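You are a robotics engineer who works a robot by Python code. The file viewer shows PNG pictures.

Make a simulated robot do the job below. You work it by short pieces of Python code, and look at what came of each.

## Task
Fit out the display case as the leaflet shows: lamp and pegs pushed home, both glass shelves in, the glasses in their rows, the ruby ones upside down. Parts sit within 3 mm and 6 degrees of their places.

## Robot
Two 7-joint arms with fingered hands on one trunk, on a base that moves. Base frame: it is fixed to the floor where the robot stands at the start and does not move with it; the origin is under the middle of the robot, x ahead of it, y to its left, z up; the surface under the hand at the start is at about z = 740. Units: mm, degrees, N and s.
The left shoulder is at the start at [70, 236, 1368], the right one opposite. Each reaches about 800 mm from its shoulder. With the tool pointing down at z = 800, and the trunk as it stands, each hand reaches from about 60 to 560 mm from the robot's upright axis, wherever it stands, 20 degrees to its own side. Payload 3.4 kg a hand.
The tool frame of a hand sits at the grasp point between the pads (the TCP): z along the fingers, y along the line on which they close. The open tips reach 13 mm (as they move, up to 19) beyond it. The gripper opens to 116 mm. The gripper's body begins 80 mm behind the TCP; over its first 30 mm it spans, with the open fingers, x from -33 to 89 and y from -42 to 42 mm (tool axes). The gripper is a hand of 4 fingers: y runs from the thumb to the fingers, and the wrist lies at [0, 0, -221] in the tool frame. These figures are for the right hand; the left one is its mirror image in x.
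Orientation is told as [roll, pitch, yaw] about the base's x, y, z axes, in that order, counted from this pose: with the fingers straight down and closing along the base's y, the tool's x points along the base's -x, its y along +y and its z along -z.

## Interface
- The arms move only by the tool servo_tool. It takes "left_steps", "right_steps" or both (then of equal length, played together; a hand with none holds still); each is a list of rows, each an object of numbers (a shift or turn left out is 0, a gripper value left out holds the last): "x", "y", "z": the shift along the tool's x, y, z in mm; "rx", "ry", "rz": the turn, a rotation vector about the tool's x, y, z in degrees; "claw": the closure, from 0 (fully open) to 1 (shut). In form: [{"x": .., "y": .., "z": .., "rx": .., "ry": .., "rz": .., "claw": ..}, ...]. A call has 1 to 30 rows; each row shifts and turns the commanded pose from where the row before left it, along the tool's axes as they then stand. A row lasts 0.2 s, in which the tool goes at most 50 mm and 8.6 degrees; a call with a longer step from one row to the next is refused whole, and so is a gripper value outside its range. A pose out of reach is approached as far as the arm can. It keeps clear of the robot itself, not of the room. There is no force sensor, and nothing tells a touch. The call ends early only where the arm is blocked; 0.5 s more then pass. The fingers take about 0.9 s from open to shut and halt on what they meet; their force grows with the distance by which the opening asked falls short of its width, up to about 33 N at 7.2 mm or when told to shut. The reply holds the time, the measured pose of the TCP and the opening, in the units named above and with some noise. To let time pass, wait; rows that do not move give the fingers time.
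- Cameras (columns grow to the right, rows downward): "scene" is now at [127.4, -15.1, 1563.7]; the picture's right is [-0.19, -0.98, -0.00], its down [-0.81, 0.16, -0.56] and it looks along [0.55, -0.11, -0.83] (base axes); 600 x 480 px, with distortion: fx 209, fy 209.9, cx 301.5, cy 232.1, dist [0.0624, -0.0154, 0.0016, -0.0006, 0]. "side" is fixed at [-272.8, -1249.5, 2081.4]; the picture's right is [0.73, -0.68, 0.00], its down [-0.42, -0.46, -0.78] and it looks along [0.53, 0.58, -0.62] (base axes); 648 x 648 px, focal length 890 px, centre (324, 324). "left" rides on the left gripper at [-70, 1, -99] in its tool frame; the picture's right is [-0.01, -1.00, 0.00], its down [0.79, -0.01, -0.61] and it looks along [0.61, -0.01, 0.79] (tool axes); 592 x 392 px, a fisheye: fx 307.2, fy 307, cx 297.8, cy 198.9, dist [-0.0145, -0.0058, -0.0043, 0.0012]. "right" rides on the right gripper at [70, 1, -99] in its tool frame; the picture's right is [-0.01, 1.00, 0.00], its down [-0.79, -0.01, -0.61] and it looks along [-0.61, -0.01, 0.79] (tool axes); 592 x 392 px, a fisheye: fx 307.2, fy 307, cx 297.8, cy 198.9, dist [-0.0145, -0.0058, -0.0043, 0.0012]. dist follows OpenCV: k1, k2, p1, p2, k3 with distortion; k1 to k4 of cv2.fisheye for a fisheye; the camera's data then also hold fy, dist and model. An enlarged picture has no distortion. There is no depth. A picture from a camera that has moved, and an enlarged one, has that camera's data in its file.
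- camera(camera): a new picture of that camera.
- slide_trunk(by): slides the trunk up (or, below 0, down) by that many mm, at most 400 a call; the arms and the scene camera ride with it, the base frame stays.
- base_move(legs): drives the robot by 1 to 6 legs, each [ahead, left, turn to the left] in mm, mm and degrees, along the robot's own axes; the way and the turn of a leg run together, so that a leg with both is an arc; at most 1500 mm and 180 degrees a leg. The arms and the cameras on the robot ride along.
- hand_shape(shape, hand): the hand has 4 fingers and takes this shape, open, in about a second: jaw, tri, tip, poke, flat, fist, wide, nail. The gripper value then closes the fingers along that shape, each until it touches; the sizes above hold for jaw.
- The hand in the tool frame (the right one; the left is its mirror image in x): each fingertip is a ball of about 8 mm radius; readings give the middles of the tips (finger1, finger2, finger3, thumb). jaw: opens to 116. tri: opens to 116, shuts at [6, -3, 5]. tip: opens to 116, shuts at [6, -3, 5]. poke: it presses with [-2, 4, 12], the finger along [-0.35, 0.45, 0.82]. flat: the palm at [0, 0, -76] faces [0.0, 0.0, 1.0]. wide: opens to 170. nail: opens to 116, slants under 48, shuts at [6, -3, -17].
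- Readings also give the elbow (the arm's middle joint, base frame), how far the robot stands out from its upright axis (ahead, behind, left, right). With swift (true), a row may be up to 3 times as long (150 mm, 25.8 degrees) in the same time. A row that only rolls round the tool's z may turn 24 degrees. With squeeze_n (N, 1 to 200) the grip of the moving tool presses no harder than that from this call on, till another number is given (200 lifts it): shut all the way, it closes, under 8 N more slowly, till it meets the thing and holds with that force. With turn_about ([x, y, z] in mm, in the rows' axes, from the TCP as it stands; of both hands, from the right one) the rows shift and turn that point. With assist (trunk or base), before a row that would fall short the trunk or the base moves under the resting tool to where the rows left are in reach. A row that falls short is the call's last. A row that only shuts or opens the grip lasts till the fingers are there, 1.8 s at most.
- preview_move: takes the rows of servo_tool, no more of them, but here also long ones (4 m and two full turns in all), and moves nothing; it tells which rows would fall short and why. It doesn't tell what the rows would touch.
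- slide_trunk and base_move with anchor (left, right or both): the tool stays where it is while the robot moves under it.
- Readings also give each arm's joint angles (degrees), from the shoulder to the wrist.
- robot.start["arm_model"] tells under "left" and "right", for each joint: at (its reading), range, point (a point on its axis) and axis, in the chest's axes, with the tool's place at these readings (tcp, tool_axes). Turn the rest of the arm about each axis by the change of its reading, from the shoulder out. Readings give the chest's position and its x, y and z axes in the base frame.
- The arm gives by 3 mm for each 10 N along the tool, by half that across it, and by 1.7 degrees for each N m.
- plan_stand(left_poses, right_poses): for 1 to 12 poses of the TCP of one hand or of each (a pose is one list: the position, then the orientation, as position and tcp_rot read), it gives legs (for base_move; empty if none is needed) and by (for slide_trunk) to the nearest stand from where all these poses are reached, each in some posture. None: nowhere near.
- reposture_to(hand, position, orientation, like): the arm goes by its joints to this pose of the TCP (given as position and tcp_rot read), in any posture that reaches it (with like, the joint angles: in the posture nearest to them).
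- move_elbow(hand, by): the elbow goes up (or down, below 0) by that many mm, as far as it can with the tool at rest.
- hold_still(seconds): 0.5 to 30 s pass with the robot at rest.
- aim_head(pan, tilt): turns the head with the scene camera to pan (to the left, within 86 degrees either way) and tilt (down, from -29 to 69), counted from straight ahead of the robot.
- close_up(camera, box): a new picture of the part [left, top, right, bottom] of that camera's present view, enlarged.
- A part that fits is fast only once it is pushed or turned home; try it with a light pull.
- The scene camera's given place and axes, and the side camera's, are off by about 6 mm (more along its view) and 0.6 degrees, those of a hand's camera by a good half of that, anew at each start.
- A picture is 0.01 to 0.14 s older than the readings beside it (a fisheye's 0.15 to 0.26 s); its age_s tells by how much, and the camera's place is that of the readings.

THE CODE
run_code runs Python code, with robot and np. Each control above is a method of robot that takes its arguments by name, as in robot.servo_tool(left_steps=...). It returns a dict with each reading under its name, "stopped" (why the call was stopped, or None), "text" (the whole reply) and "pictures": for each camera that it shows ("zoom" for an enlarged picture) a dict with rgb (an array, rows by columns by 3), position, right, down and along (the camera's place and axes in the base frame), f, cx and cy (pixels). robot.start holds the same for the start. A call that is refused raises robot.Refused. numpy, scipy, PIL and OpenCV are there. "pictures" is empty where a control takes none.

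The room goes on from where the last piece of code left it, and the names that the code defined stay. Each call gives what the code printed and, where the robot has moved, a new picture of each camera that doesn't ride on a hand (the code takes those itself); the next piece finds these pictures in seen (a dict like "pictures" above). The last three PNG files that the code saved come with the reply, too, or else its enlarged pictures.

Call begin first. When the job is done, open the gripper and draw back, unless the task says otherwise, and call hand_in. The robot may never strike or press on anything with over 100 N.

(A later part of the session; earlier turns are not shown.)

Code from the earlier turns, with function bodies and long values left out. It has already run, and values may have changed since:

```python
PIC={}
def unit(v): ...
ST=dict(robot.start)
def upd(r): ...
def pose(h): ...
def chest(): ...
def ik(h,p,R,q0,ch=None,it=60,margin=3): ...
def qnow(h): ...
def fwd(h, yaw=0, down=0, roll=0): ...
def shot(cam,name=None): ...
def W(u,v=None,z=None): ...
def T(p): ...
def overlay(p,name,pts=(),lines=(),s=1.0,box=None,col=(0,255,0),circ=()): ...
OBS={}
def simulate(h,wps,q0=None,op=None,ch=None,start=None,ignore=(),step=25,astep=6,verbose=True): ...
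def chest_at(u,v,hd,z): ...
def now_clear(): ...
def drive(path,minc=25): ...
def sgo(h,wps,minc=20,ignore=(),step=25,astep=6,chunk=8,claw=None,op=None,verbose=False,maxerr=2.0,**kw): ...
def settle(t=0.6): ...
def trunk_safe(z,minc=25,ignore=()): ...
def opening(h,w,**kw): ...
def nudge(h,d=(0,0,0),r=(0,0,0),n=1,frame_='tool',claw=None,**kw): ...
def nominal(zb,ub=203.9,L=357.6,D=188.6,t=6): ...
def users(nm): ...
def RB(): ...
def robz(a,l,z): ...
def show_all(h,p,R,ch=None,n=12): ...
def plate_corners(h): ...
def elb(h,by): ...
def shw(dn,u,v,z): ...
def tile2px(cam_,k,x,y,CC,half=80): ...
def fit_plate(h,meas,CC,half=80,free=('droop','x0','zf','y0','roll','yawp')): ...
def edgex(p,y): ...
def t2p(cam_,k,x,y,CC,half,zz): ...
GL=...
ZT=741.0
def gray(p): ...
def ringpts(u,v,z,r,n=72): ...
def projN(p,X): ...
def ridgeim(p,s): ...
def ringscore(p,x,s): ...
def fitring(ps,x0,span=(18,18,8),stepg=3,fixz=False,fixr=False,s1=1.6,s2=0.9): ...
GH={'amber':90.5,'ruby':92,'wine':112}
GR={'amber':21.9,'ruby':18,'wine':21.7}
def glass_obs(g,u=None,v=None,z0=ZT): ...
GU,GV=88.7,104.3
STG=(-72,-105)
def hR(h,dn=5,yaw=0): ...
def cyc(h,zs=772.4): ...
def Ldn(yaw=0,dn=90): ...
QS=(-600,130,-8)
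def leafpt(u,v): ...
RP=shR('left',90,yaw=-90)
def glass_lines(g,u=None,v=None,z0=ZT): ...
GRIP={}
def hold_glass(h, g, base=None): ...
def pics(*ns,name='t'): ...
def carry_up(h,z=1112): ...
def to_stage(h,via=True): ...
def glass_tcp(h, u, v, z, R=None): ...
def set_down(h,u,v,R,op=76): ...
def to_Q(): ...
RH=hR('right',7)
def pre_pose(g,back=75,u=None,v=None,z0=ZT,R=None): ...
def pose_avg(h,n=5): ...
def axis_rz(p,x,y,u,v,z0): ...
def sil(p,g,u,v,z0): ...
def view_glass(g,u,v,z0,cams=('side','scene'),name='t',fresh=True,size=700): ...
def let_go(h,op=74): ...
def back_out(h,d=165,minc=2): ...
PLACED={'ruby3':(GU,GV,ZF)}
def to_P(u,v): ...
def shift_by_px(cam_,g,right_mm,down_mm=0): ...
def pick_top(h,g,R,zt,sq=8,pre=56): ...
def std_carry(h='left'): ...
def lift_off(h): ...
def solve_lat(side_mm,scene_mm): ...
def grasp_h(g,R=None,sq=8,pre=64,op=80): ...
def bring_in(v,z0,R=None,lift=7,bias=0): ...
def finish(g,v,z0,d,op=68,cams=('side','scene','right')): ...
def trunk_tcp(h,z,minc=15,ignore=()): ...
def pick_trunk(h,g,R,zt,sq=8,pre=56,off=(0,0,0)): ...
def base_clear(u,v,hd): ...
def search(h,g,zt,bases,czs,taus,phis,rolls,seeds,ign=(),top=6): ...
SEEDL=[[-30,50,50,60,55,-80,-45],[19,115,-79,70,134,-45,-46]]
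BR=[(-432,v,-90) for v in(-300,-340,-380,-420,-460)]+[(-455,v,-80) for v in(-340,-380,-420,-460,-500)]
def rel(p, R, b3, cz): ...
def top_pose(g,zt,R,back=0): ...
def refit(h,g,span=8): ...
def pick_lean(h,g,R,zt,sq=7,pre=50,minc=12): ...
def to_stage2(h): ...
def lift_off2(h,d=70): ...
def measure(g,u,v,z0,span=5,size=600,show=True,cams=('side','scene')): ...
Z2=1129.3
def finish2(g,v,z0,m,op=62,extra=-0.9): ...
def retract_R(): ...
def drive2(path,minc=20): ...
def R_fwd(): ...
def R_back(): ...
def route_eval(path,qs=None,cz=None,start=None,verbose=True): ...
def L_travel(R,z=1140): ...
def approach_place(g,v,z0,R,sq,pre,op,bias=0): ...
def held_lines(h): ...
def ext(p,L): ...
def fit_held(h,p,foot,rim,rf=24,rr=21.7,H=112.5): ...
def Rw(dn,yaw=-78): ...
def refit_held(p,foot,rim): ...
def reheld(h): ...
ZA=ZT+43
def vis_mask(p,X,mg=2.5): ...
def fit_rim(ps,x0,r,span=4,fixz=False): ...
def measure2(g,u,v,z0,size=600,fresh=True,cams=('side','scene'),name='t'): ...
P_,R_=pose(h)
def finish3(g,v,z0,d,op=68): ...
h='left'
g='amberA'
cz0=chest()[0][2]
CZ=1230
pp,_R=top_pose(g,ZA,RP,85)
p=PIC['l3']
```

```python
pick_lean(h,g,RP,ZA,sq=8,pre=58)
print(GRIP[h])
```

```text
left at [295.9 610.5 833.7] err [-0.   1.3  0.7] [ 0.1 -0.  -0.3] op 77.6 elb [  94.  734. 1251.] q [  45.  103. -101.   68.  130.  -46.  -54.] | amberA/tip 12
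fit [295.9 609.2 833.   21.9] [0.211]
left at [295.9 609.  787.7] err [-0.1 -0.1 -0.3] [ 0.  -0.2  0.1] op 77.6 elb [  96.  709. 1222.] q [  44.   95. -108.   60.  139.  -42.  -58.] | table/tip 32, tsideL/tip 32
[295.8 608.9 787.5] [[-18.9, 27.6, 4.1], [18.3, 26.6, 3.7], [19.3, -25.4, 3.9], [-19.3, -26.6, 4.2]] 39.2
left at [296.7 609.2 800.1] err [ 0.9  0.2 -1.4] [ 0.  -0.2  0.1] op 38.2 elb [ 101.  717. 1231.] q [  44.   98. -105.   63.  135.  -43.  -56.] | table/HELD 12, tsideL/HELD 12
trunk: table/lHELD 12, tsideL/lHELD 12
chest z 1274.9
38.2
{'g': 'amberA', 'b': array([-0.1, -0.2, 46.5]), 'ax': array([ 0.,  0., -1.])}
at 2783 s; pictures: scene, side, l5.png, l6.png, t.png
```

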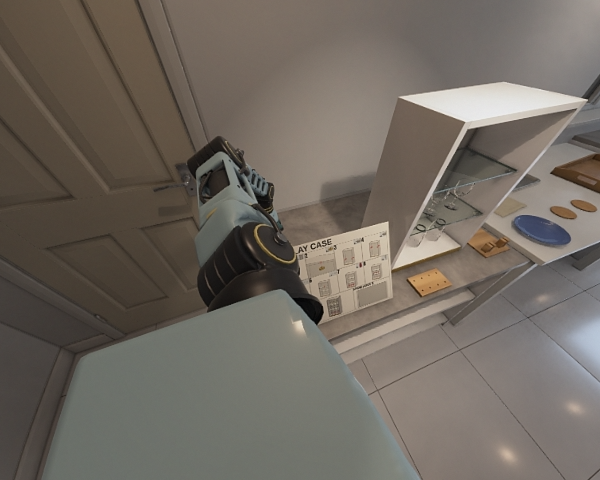

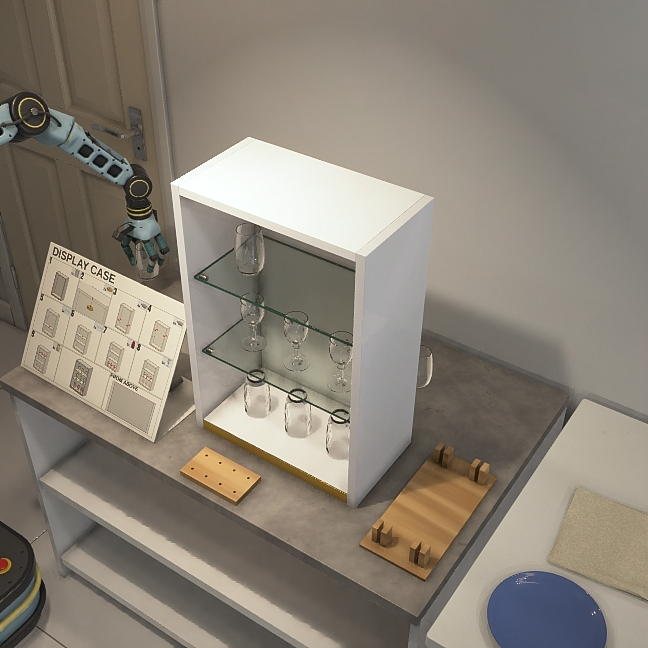

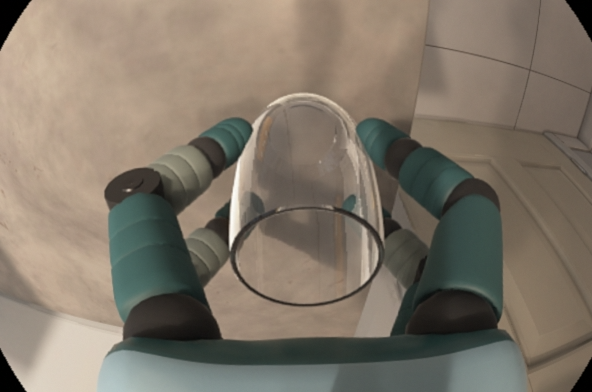

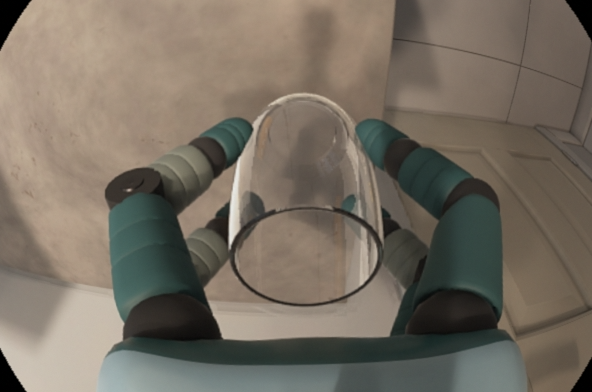

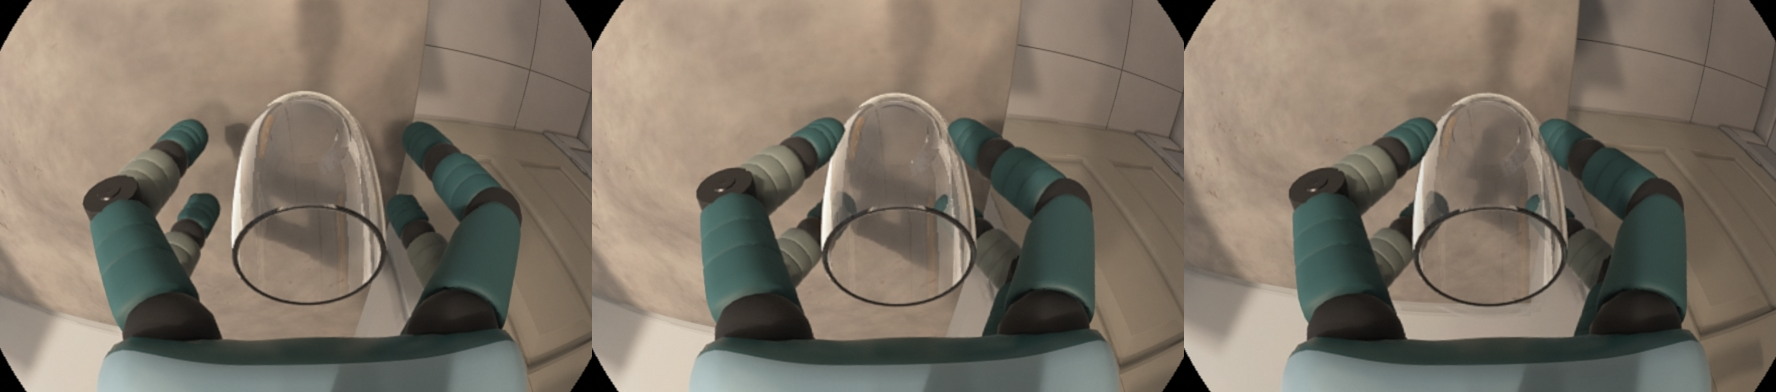

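```python
std_carry(h)
to_stage(h)
shot(h,'l7'); print(ST[h+'_opening'])
set_down(h,*STG,RP,op=78)
lift_off(h)
to_Q(); drive([QS]); trunk_safe(1062,minc=20)
m=measure2(g,*GL[g],ZT)
```

```text
trunk: table/lHELD 56, tsideL/lHELD 56
chest z 1423.0
left at [ 242.4  587.9 1113.1] err [ 0.4 -0.5  1.1] [-0.  -0.2 -0. ] op 38.2 elb [  75.  775. 1512.] q [ 40. 120. -85.  92. 116. -52. -36.] | 
base path: caseT/lwrist 34, table/BASE 37, leaf/lHELD 55, caseR/lknuckle 56, shelf2/ldist 66, pegRfu/ldist 81
base None [-806.2  773.1  -90.4]
base None [-795.8   71.   -90. ]
base None [-740.9   79.6  -90.1]
37.7
trunk: caseT/lwrist 39, table/lHELD 39, shelf1/lbox 45, shelf2/lbox 45
chest z 1137.9
left at [ -72.9 -103.9  798.7] err [-0.8  1.3 -0.8] [ 0.1 -0.  -0.3] op 37.7 elb [-242.   69. 1206.] q [ 41. 115. -88.  87. 117. -50. -38.] | table/HELD 10, shelf1/box 40, caseF/HELD 45
left at [ -72.5 -105.9  788.2] err [-0.4 -0.6  1.4] [0.1 0.1 0.2] op 37.7 elb [-240.   66. 1201.] q [ 41. 113. -89.  86. 117. -49. -38.] | table/HELD -0, caseF/HELD 45, shelf1/box 46
base [ -72.7 -105.6  741.6]
left at [ -73.1 -105.7  870.7] err [-0.2  0.6 -1.5] [0. 0. 0.] op 76.1 elb [-261.   91. 1232.] q [ 41. 123. -80.  91. 117. -60. -37.] | amberA/tip 29, shelf1/box 37, caseR/knuckle 45
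base path: amberA/ltip 27, shelf1/lbox 40, caseR/lknuckle 45, shelf2/lwrist 47, pegRfu/lwrist 68, pegRfl/lbox 70
base None [-895.9   83.7  -89.7]
base None [-900.4  168.7   -8.5]
base None [-620.1  133.1   -8.3]
base path: amberA/rtip 71, table/rtip 109, pegboard/rtip 116, rack/rtip 135
base None [-600.4  127.5   -8.2]
trunk: table/rtip 41, amberA/rtip 67, pegboard/rtip 71
chest z 1063.8
side px/mm in tile 1.9 right is (u,v) [ 0.6 -0.8]
scene px/mm in tile 1.9 right is (u,v) [-0.3 -0.9]
joint [ -73.7 -106.1  741. ] [0.2 0.2] [np.float64(1.0), np.float64(1.0)]
   side at z 741.0 [ -72.9 -105.6] [0.3]
   scene at z 741.0 [ -74.3 -106.1] [0.3]
side px/mm in tile 5.8 right is (u,v) [ 0.6 -0.8]
scene px/mm in tile 5.8 right is (u,v) [-0.3 -0.9]
at 2824 s; pictures: scene, side, d2.png, t0.png, t.png
```

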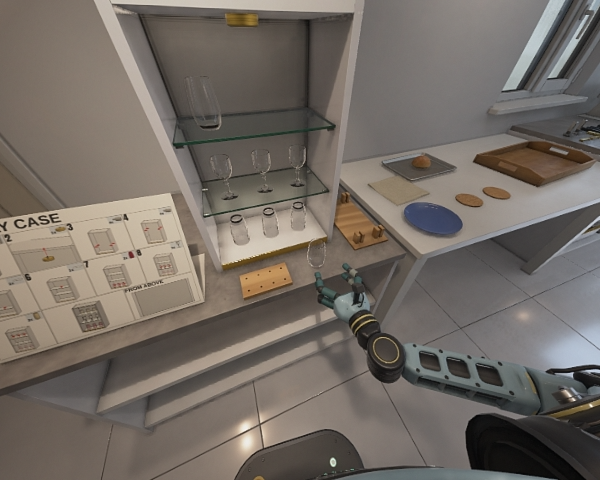

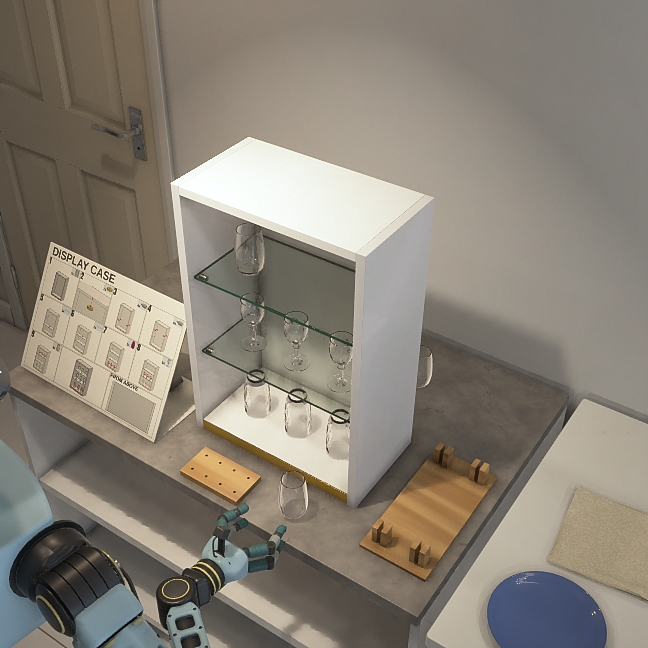

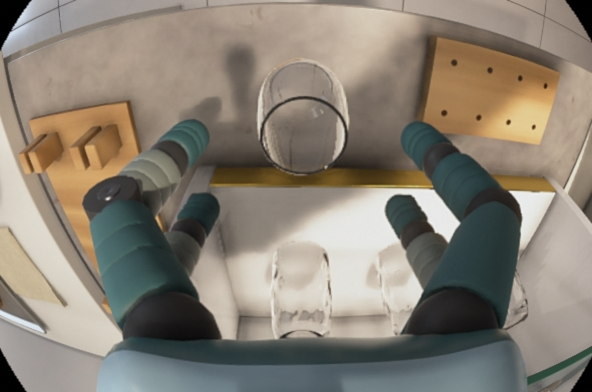

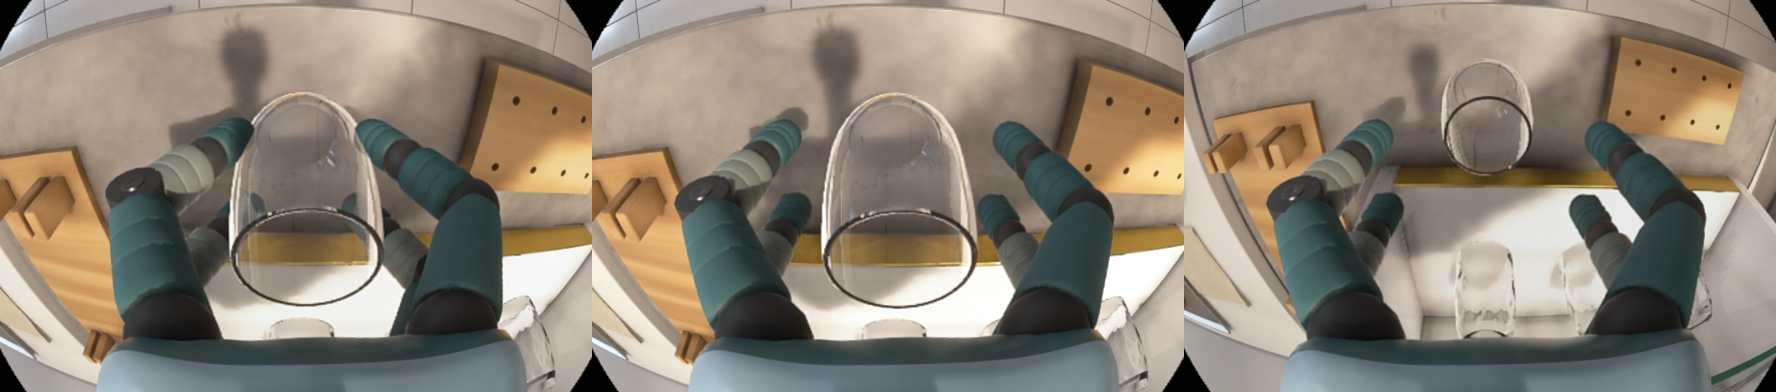

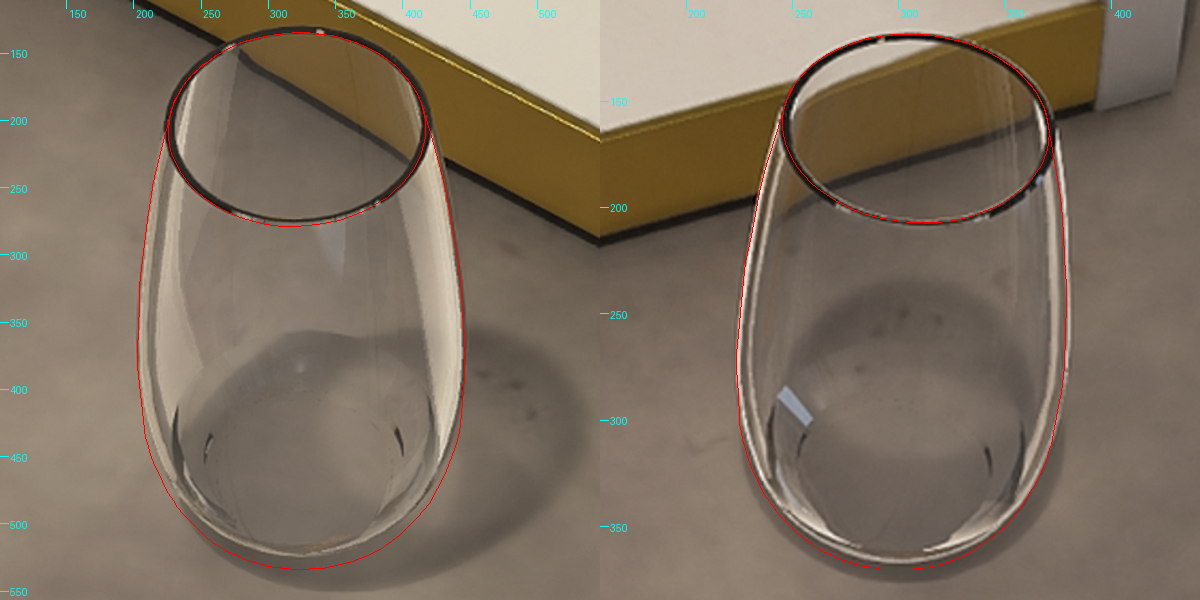

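```python
GL[g]=[float(m[0]),float(m[1])]; glass_obs(g); h='right'
grasp_h(g,R=RH,sq=8,pre=64,op=80)
b=bring_in(0,Z2,R=RH,lift=8,bias=0)
pics('r2','r3','r4',name='t0'); m=measure2(g,*b)
def lat(g,x,z0):
    # place from the two cameras' sideways readings only (independent of the height)
    H=GH[g[:-1]]; A=[];B=[]
    for c_ in('side','scene'):
        p=PIC['z'+c_]; y,s_,_=fit_rim([p],[x[0],x[1],z0+H],GR[g[:-1]],span=3,fixz=True)
        d=y[:2]-T(np.array(p['position'],float))[:2]; n=unit(np.array([d[1],-d[0]])); A.append(n); B.append(n@y[:2])
    r=np.linalg.solve(np.array(A),np.array(B)); print('sideways solution',r.round(1)); return r
ml=lat(g,m,m[2])
```

```text
right at [-146.1 -105.4  787.1] err [ 1.1  0.7 -0.3] [-0.  -0.   0.1] op 79.4 elb [-567. -324.  884.] q [  4.  54. -53. 125. 125.  50.   6.] | table/tip 17, amberA/tip 43, pegboard/tip 46
right at [ -78.4 -105.6  787.4] err [-1.2  0.5 -0. ] [-0.  -0.  -0.2] op 79.4 elb [-529. -303.  867.] q [ 14.  46. -52. 113. 132.  44.   1.] | table/dist 17, pegboard/knuckle 34
[ -78.4 -105.6  787.3] [[19.1, 32.0, 4.3], [-18.6, 32.8, 5.4], [-19.5, -32.3, 4.8], [18.7, -30.5, 3.1]] 46.2
{'g': 'amberA', 'b': array([-45.4,   0.5,  10.3]), 'ax': array([ 1. ,  0. , -0.1])}
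right at [ -79.  -106.6  799.5] err [-0.6 -1.  -1.8] [-0.   0.1  0.1] op 46.2 elb [-523. -307.  871.] q [ 15.  47. -52. 116. 136.  45.  -1.] | table/HELD 11, pegboard/knuckle 45, caseF/HELD 47
right at [ -77.5 -104.8  832. ] err [0.9 0.7 1.3] [-0.  -0.  -0.1] op 46.2 elb [-518. -314.  878.] q [ 17.  49. -51. 120. 142.  47.  -6.] | table/HELD 44, caseF/HELD 48
trunk: table/rHELD 44, caseF/rHELD 48, shelf2/rHELD 60, shelf1/rHELD 60
chest z 1419.8
right at [  82.5   -0.2 1185.8] err [-1.5 -0.8  2.2] [0.  0.1 0.7] op 46.2 elb [-388. -180. 1220.] q [ 40.  13. -56.  77. 143.  40. -13.] | shelf2/HELD 10, caseT/cam 19, amberB/dist 27
model base [  87.3   -0.6 1139.3]
side px/mm in tile 1.8 right is (u,v) [ 0.6 -0.8]
scene px/mm in tile 1.9 right is (u,v) [-0.3 -0.9]
joint [  86.1   -1.6 1137.2] [0.2 0.2] [np.float64(0.59), np.float64(0.79)]
   side at z 1139.3 [82.8 -3.5] [0.2]
   scene at z 1139.3 [84.5 -1.2] [0.2]
side px/mm in tile 5.5 right is (u,v) [ 0.6 -0.8]
scene px/mm in tile 5.6 right is (u,v) [-0.3 -0.9]
sideways solution [85.6 -1.4]
at 2847 s; pictures: scene, side, r4.png, t0.png, t.png
```

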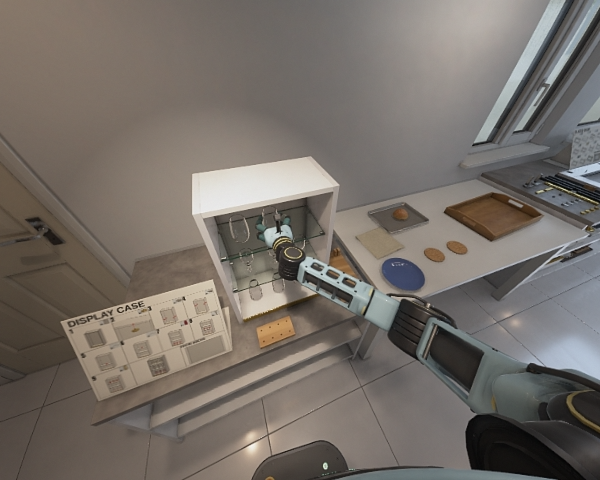

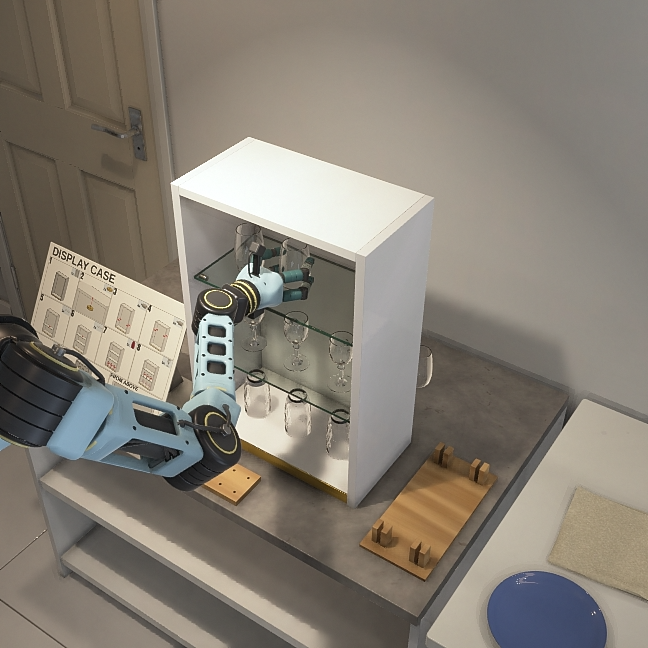

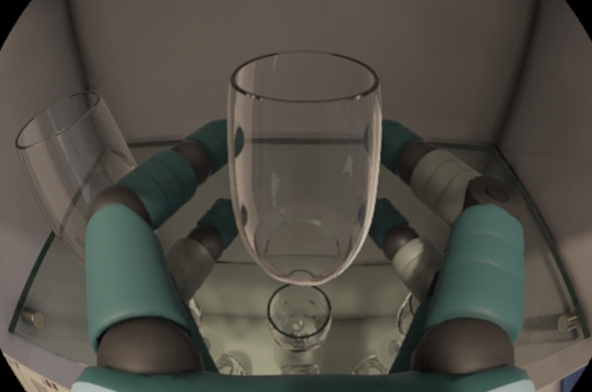

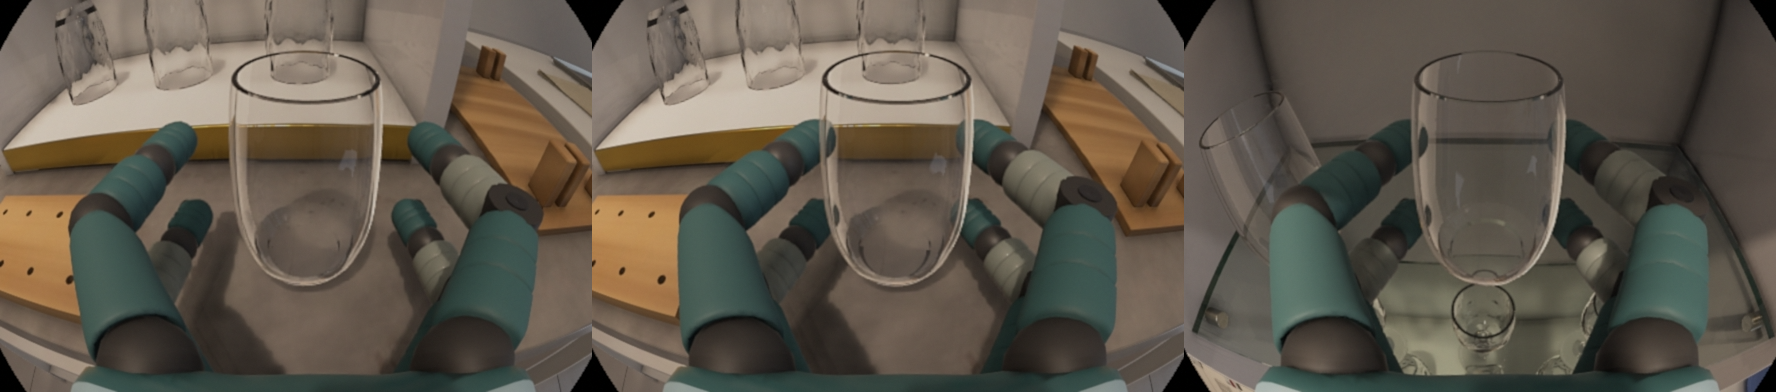

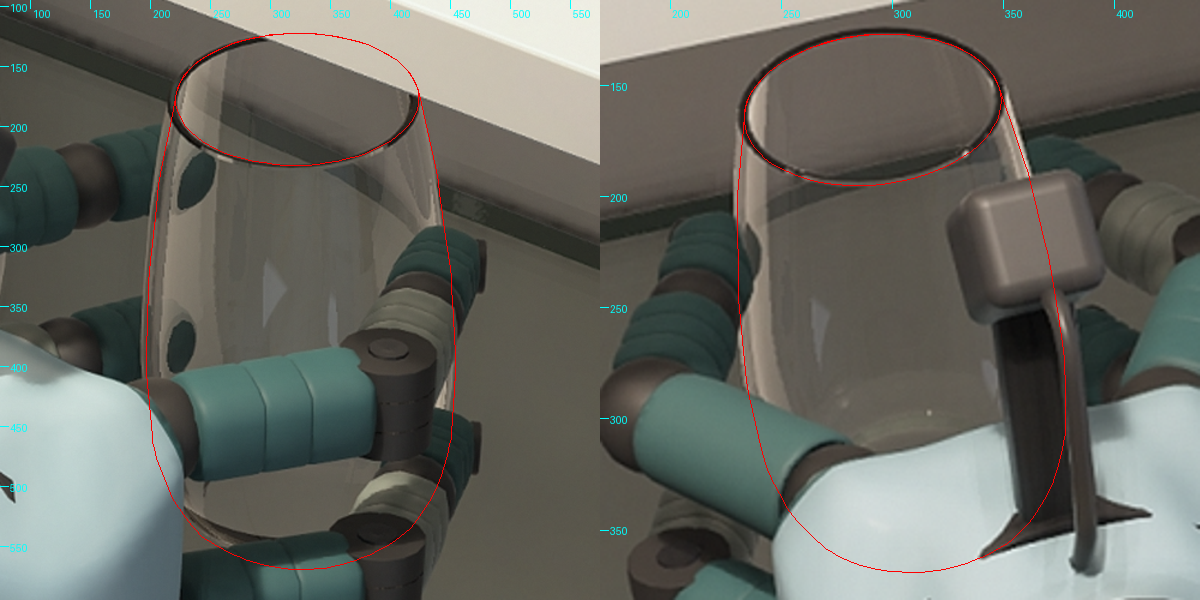

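```python
print(nudge(h,(GU-ml[0],0-ml[1],Z2+1.5-m[2]),frame_='case',n=3)); settle(0.5)
P_,R_=pose(h); print('model',T(P_+R_@GRIP[h]['b']))
m=measure2(g,GU,0,Z2+1.5,size=450); ml=lat(g,m,m[2])
```

```text
[ 2.9  1.8 -8.6]
model [  90.2    1.3 1130.7]
side px/mm in tile 1.8 right is (u,v) [ 0.6 -0.8]
scene px/mm in tile 1.9 right is (u,v) [-0.3 -0.9]
joint [  89.5   -0.  1129.8] [0.1 0.2] [np.float64(0.74), np.float64(1.0)]
   side at z 1130.8 [87.3 -1. ] [0.2]
   scene at z 1130.8 [89.2  0.1] [0.2]
side px/mm in tile 4.1 right is (u,v) [ 0.6 -0.8]
scene px/mm in tile 4.2 right is (u,v) [-0.3 -0.9]
sideways solution [88.8  0.1]
at 2848 s; pictures: scene, side, t.png
```

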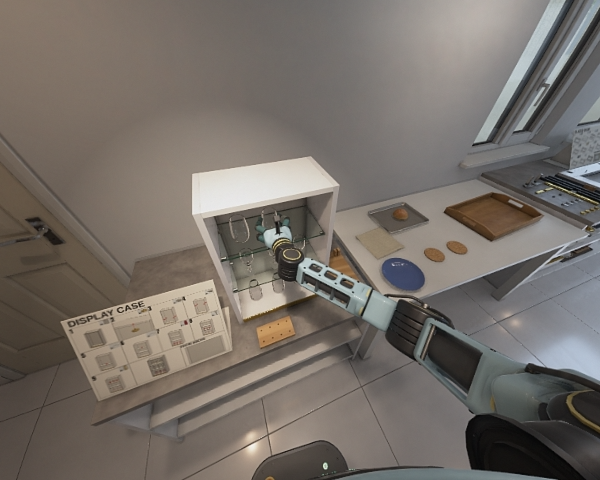

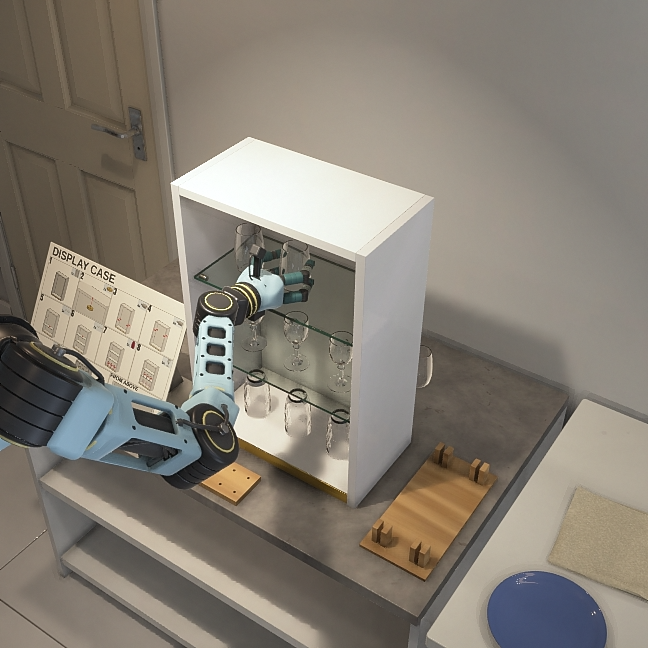

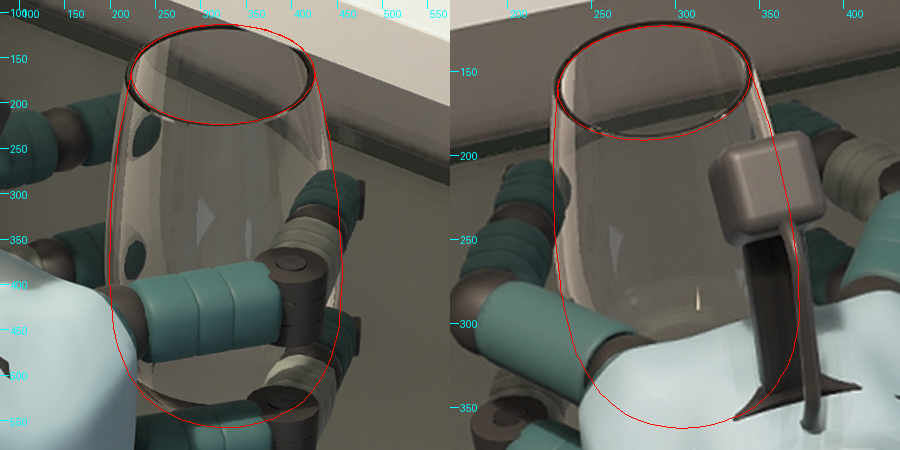

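```python
m=finish3(g,0,Z2,(0,0,-1.6)); ml=lat(g,m,Z2)
```

```text
[ 1.  -0.2  0.3]
left 
right shelf2/dist 18, amberB/dist 18, caseT/cam 27, lamp/cam 56
right at [ -81.2    3.6 1182.5] err [-2.8  1.6  0.8] [0. 0. 0.] op 66.2 elb [-488. -242. 1190.] q [ 20.  30. -60. 116. 137.  57. -15.] | 
right at [-168.4 -104.9 1156.2] err [ 1.6  0.1 -0.9] [-0.1  0.2 -0. ] op 66.2 elb [-574. -340. 1258.] q [  3.  59. -55. 131. 125.  54.   7.] | 
side px/mm in tile 1.8 right is (u,v) [ 0.6 -0.8]
scene px/mm in tile 1.9 right is (u,v) [-0.3 -0.9]
joint [  89.4   -0.5 1128.6] [0.1 0.2] [np.float64(0.77), np.float64(1.0)]
   side at z 1129.3 [87.8 -1.3] [0.2]
   scene at z 1129.3 [89.7 -0.4] [0.2]
side px/mm in tile 5.5 right is (u,v) [ 0.6 -0.8]
scene px/mm in tile 5.6 right is (u,v) [-0.3 -0.9]
off [ 0.7 -0.5 -0.7]
sideways solution [89.1 -0.3]
at 2860 s; pictures: scene, side, r7.png, t0.png, t.png
```

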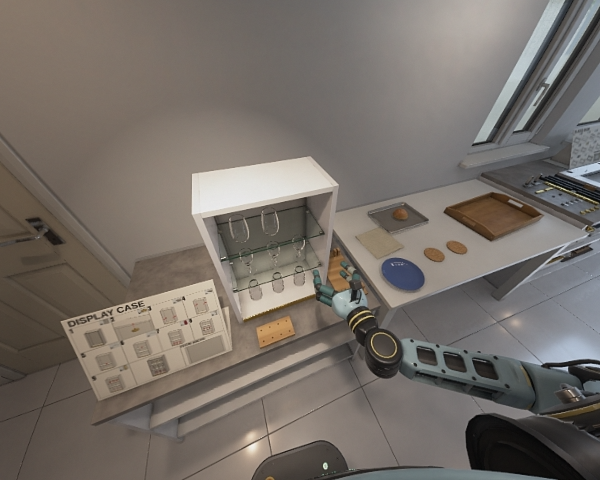

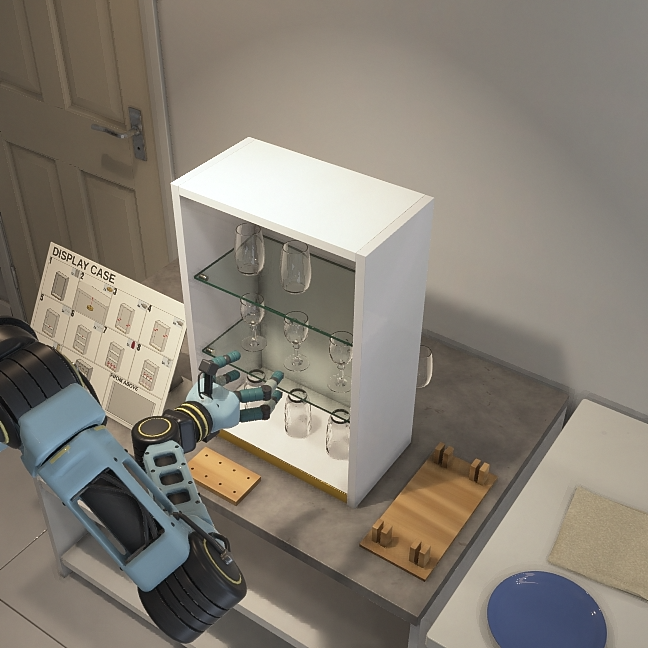

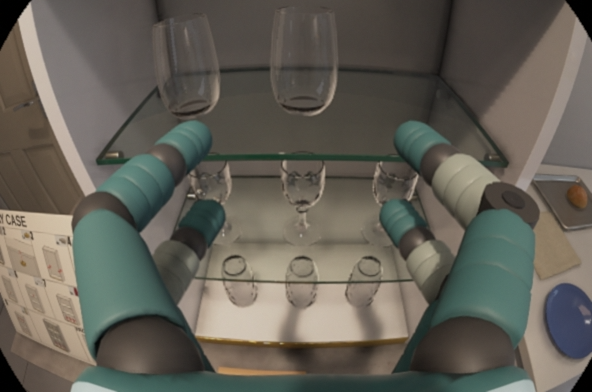

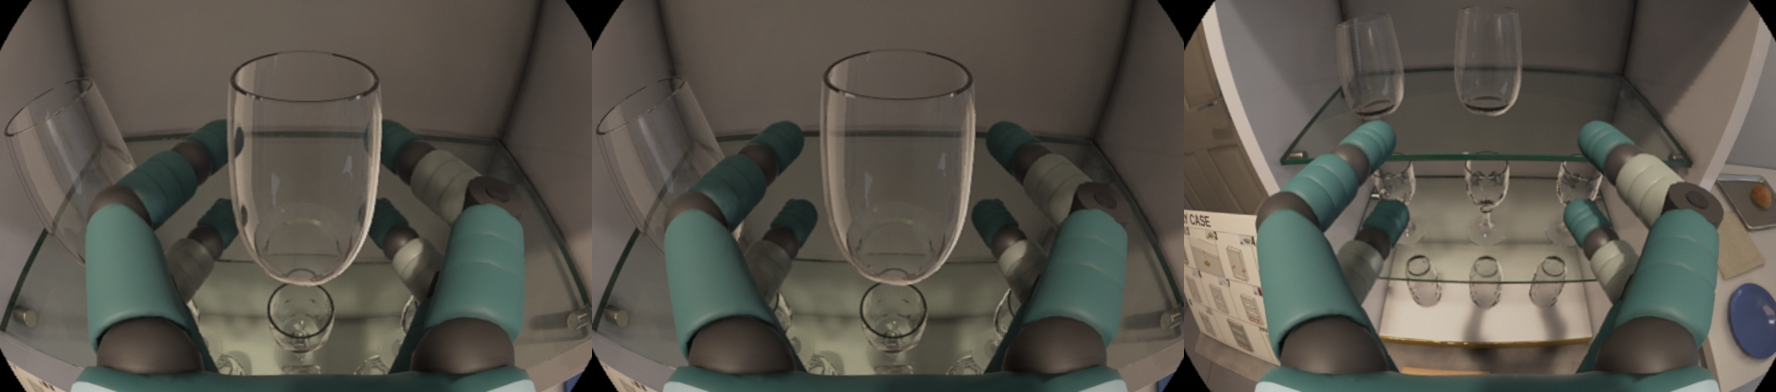

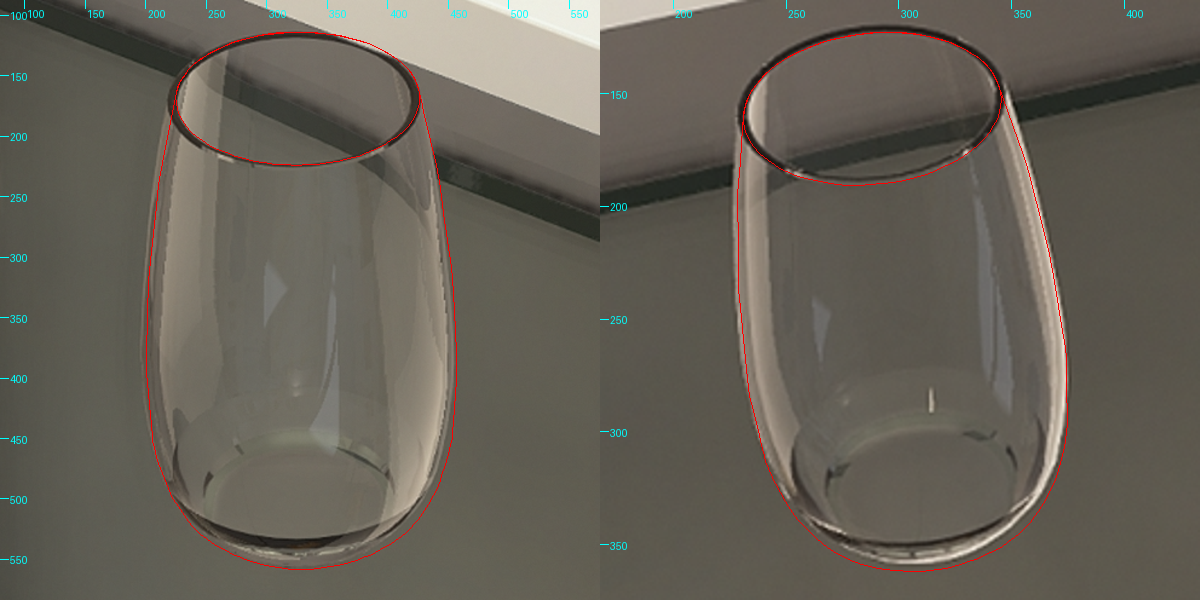

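```python
h='left'; g='amberC'; glass_obs(g)
print(BR,SEEDL)
print([k for k in OBS])
res=search('left',g,ZT+46,BR,[1000,1040,1080],[30,35,40,45,50],[50,60,70],[180],SEEDL+[list(qnow('left'))],top=14)
```

```text
[(-432, -300, -90), (-432, -340, -90), (-432, -380, -90), (-432, -420, -90), (-432, -460, -90), (-455, -340, -80), (-455, -380, -80), (-455, -420, -80), (-455, -460, -80), (-455, -500, -80)] [[-30, 50, 50, 60, 55, -80, -45], [19, 115, -79, 70, 134, -45, -46]]
['table2', 'wall', 'handle', 'cabinet', 'wallL', 'caseL', 'caseR', 'caseB', 'caseT', 'caseF', 'leaf', 'leafstand', 'pegboard', 'rack', 'amberC', 'wall2', 'lamp', 'pegLbl', 'floor', 'table', 'tmid', 'tlow', 'tsideL', 'tsideR', 'plinth', 'pegLfl', 'pegRbl', 'pegRfl', 'pegRbu', 'pegRfu', 'pegLbu', 'pegLfu', 'shelf1', 'kitchen', 'shelf2', 'ruby3', 'ruby1', 'ruby2', 'wine2', 'wine1', 'wine3', 'amberB', 'amberA']
amberC 638 5.1 s
   36 (-455, -380, -80) 1000 45 70 180 [   4.  103. -105.   36.  142.  -48.  -10.] 22 table/tip 22, caseR/forearm 49, caseB/forearm 50
   35 (-432, -300, -90) 1000 45 70 180 [   7.  111. -116.   52.  146.  -43.   -4.] 18 table/tip 22, caseR/forearm 50, caseB/forearm 51
   34 (-432, -300, -90) 1000 50 60 180 [  -6.  115. -109.   66.  137.  -27.    2.] 27 table/tip 21, caseR/forearm 48, caseB/forearm 49
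   34 (-432, -300, -90) 1000 50 70 180 [  -3.  110. -109.   55.  142.  -41.    3.] 22 table/tip 21, caseR/forearm 62, caseB/forearm 62
   34 (-432, -300, -90) 1040 50 60 180 [ -10.  108. -107.   63.  138.  -25.    6.] 26 table/tip 21, caseR/forearm 50, caseB/forearm 50
   34 (-432, -300, -90) 1040 50 70 180 [  -6.  103. -108.   51.  144.  -39.    6.] 20 table/tip 21, caseR/forearm 62, caseB/forearm 63
   34 (-432, -300, -90) 1040 50 70 180 [  30.  108. -122.   51.  115.  -47.   15.] 25 table/tip 21, caseR/forearm 49, caseB/forearm 49
   34 (-432, -300, -90) 1080 50 60 180 [ -15.  102. -103.   59.  138.  -24.   10.] 26 table/tip 21, caseR/forearm 50, caseB/forearm 50
   34 (-432, -340, -90) 1000 50 60 180 [   5.  113. -122.   62.  142.  -25.   -5.] 22 table/tip 21, caseR/forearm 51, caseB/forearm 51
   34 (-432, -340, -90) 1000 50 70 180 [  38.  115. -126.   50.  113.  -47.    8.] 21 table/tip 21, caseR/forearm 54, caseB/forearm 54
   34 (-455, -340, -80) 1000 50 70 180 [-14. 108. -84.  47. 129. -48.   5.] 35 table/tip 21, caseR/forearm 53, caseB/forearm 53
   34 (-455, -340, -80) 1040 50 70 180 [-17. 101. -80.  42. 125. -47.   8.] 39 table/tip 21, caseR/forearm 52, caseB/forearm 52
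   34 (-455, -340, -80) 1080 50 70 180 [-18.  93. -73.  35. 119. -49.  10.] 33 table/tip 21, caseR/forearm 48, caseB/forearm 49
   34 (-455, -340, -80) 1080 50 70 180 [  18.   93. -103.   35.  112.  -50.   11.] 33 table/tip 21, caseR/forearm 46, caseB/forearm 46
at 2860 s; pictures: none, as the robot has not moved
```

```python
b3=(-450,-370,-82); print('base',base_clear(*b3))
for CZ,ph in((1040,68),(1070,68),(1040,62)):
    RC=fwd(h,yaw=ph,down=45,roll=180); ZC=ZT+48; ch_=chest_at(*b3,CZ)
    pA=W(365,-300,890)
    qA,e=ik(h,pA,RC,np.array([10,110,-100,50,135,-45,-10.]),ch_,it=60); print('--',CZ,ph,qA.round(0),round(e,2))
    r1=simulate(h,[(W(365,-215,885),RC),top_pose(g,ZC,RC,90),top_pose(g,ZC,RC,0)],q0=qA,ch=ch_,start=(pA,RC),op=78,step=12,ignore=(g,))
    route_eval([(-600,b3[1],b3[2]),b3],qs={'left':qA,'right':qnow('right')},cz=CZ,start=(-1050,b3[1],b3[2]))
```

```text
base 28.6285952633973
-- 1040 68 [-11. 126. -69.  67. 120. -60.  14.] 0.01
  sim [ 365. -215.  885.] ikerr 0.0 dq 2 [ -2. 125. -85.  67. 122. -51.   8.] elb [  33. -379. 1175.] | caseR/knuckle 75, caseB/knuckle 75
  sim [ 365.9 -179.   855.5] ikerr 0.0 dq 2 [  2. 121. -92.  64. 123. -46.   7.] elb [  41. -367. 1155.] | caseR/knuckle 68, caseB/knuckle 68
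  sim [ 389.8 -120.   791.8] ikerr 0.0 dq 6 [  16.  102. -116.   40.  138.  -43.   -6.] elb [  62. -348. 1065.] | table/tip 24, caseR/forearm 47, caseB/forearm 47, shelf1/forearm 74
[-600. -370.  -82.] base 179 caseR/ltip 60, caseB/ltip 66, rack/ltip 75
[-450. -370.  -82.] base 29 caseR/ltip 60, caseB/ltip 61, rack/ltip 75
-- 1070 68 [-12. 123. -68.  67. 118. -58.  18.] 0.01
  sim [ 365. -215.  885.] ikerr 0.0 dq 2 [ -4. 122. -85.  66. 121. -49.  11.] elb [  41. -382. 1190.] | caseR/knuckle 75, caseB/knuckle 75
  sim [ 365.9 -179.   855.5] ikerr 0.0 dq 2 [ -1. 117. -92.  63. 123. -44.   9.] elb [  49. -370. 1167.] | caseR/knuckle 68, caseB/knuckle 68
  sim [ 389.8 -120.   791.8] ikerr 0.0 dq 9 [  11.   95. -120.   34.  149.  -41.   -8.] elb [  64. -355. 1066.] | table/tip 24, caseR/forearm 49, caseB/forearm 49, shelf1/forearm 76
[-600. -370.  -82.] base 179 caseR/ltip 60, caseB/ltip 66, rack/ltip 75
[-450. -370.  -82.] base 29 caseR/ltip 60, caseB/ltip 61, rack/ltip 75
-- 1040 62 [-10. 130. -72.  73. 119. -53.  13.] 0.0
  sim [ 365. -215.  885.] ikerr 0.0 dq 2 [ -1. 128. -87.  72. 120. -44.   6.] elb [  25. -378. 1187.] | caseR/knuckle 70, caseB/knuckle 71
  sim [ 359.6 -176.   855.5] ikerr 0.0 dq 2 [  2. 125. -94.  72. 120. -38.   6.] elb [  32. -366. 1172.] | caseR/knuckle 60, caseB/knuckle 60
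  sim [ 389.5 -119.8  791.8] ikerr 0.0 dq 4 [  16.  106. -114.   48.  132.  -35.   -6.] elb [  58. -343. 1087.] | table/tip 24, caseR/forearm 37, caseB/forearm 37, shelf1/forearm 66
[-600. -370.  -82.] base 179 caseR/ltip 57, caseB/ltip 61, rack/ltip 75
[-450. -370.  -82.] base 29 caseR/ltip 57, caseB/ltip 57, rack/ltip 75
at 2860 s; pictures: none, as the robot has not moved
```

```python
b3=(-453,-370,-82); CZ=1040; RC=fwd(h,yaw=68,down=45,roll=180); ZC=ZT+48; pA=W(365,-300,890)
drive([(-760,160,-8)],minc=20)
upd(robot.aim_head(pan=70,tilt=35))
drive2([(-950,0,-50),(-950,-370,-82)],minc=25)
opening(h,78)
pp,RR=rel(pA,RC,b3,CZ); print(T(pp))
sgo(h,[(pp,RR)],minc=30,step=15,astep=4)
print(route_eval([(-600,-370,-82),b3],cz=CZ+50))
```

```text
base path: 
base None [-764.5  163.    -8.5]
base None [-946.1   -4.5  -49.7]
base None [-951.5 -370.8  -81.5]
[-134.1 -294.4 1267.9]
left at [-134.2 -294.5 1267. ] err [-0.1 -0.2 -0.9] [-0.   0.2  0. ] op 76.1 elb [-462. -355. 1537.] q [ 13. 122. -69.  67.  98. -71.  19.] | 
[-600. -370.  -82.] base 178 caseR/ltip 51, caseB/ltip 58, pegRbl/ltip 69, pegRfl/ltip 70
[-453. -370.  -82.] base 32 caseR/ltip 57, caseB/ltip 58, shelf1/ltip 78
31.6285952633973
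at 2877 s; pictures: scene, side
```

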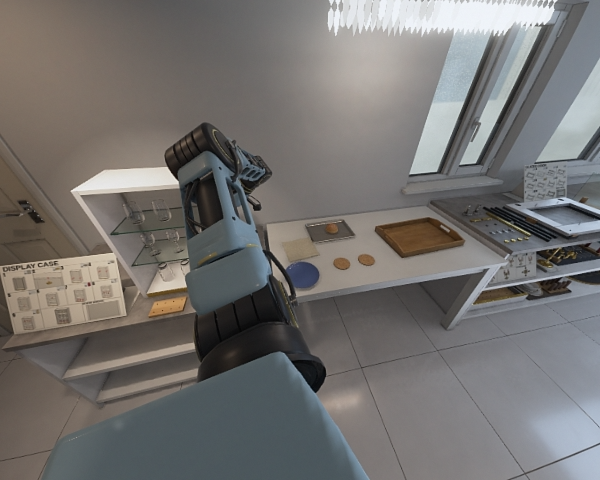

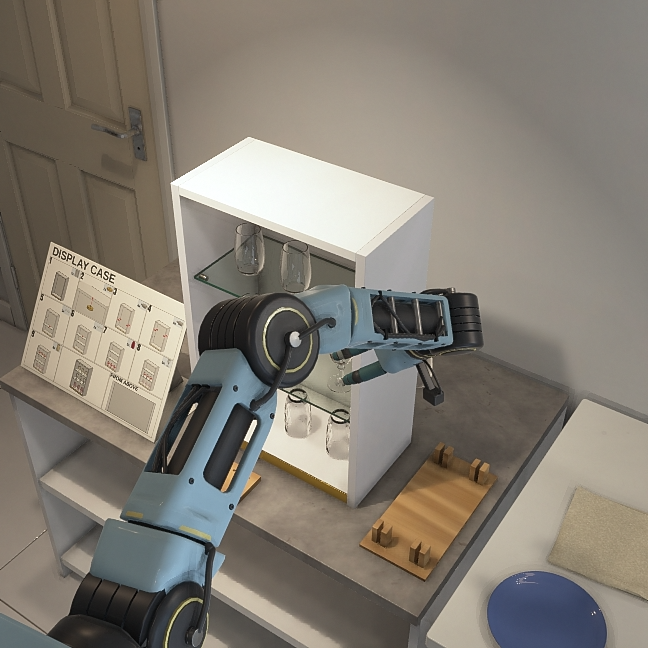

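```python
trunk_safe(CZ+50,minc=30)
elb(h,15)
ch_=chest_at(*b3,CZ); print(qnow(h))
r1=simulate(h,[(W(365,-215,885),RC),top_pose(g,ZC,RC,90),top_pose(g,ZC,RC,0)],q0=qnow(h),ch=ch_,start=(pA,RC),op=78,step=12,ignore=(g,))
print(route_eval([(-600,-372,-82),(-478,-372,-82),b3]))
```

```text
trunk: 
chest z 1090.6
elbow None [-466.2 -387.5 1219.1] [ -2. 125. -69.  67. 111. -64.  16.] [-133.6 -294.7  939.7] 76.1
[ -2.2 124.6 -68.9  66.8 111.4 -63.7  16.5]
  sim [ 365. -215.  885.] ikerr 0.0 dq 2 [  6. 124. -85.  65. 114. -55.  10.] elb [  30. -361. 1170.] | caseR/knuckle 75, caseB/knuckle 75
  sim [ 365.9 -179.   855.5] ikerr 0.0 dq 2 [ 10. 120. -93.  63. 115. -50.   8.] elb [  37. -351. 1151.] | caseR/knuckle 68, caseB/knuckle 68
  sim [ 389.8 -120.   791.8] ikerr 0.0 dq 7 [  26.  101. -121.   37.  133.  -45.   -6.] elb [  58. -342. 1060.] | table/tip 24, caseR/forearm 45, caseB/forearm 45, shelf1/forearm 72
[-600. -372.  -82.] base 178 caseR/ltip 53, caseB/ltip 60, pegRfl/ltip 71, pegRbl/ltip 72
[-478. -372.  -82.] base 57 caseR/ltip 60, caseB/ltip 60, shelf1/ltip 79
[-453. -370.  -82.] base 32 
31.6285952633973
at 2883 s; pictures: scene, side
```

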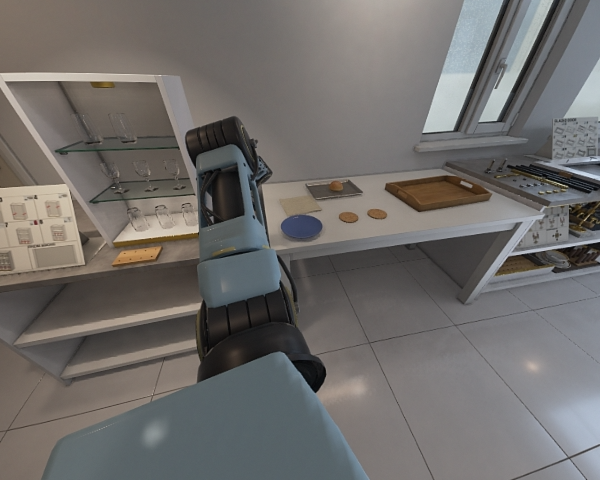

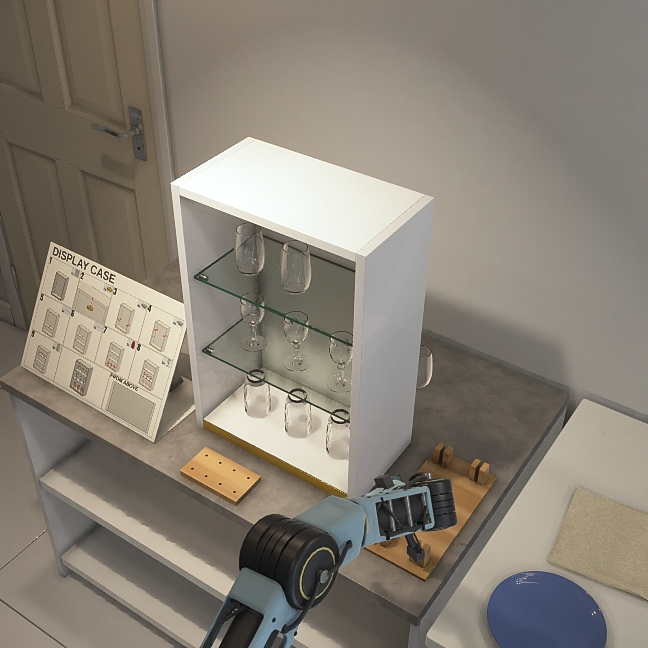

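```python
drive2([(-880,-378,-82),(-600,-376,-82),(-480,-372,-82),b3],minc=25)
trunk_safe(CZ,minc=25)
sgo(h,[(W(365,-215,885),RC),top_pose(g,ZC,RC,95)],minc=25,step=10,astep=3)
refit(h,g,10)
p=PIC['l3']; overlay(p,'t',lines=glass_lines(g,*GL[g],ZT),s=1.5)
r1=simulate(h,[top_pose(g,ZC,RC,0)],step=8,ignore=(g,))
```

```text
base None [-875.1 -379.8  -81.9]
base None [-600.1 -372.8  -81.5]
base None [-483.4 -372.2  -81.5]
base None [-450.6 -371.9  -81.6]
trunk: 
chest z 1039.4
left at [ 365.2 -180.6  858.3] err [ 0.5  1.7 -0.7] [-0.   0.2 -0.1] op 76.1 elb [  34. -348. 1156.] q [ 11. 121. -91.  64. 113. -51.   9.] | amberC/tip 44
fit [ 392.3 -125.   833.    21.9] [0.061]
Traceback (most recent call last):
  File "code403", line 4, in <module>
    refit(h,g,10)
    ~~~~~^^^^^^^^
  File "code324", line 4, in refit
    if sc[0]<0.08: raise RuntimeError('poor fit')
                   ^^^^^^^^^^^^^^^^^^^^^^^^^^^^^^
RuntimeError: poor fit
at 2896 s; pictures: scene, side, l3.png
```

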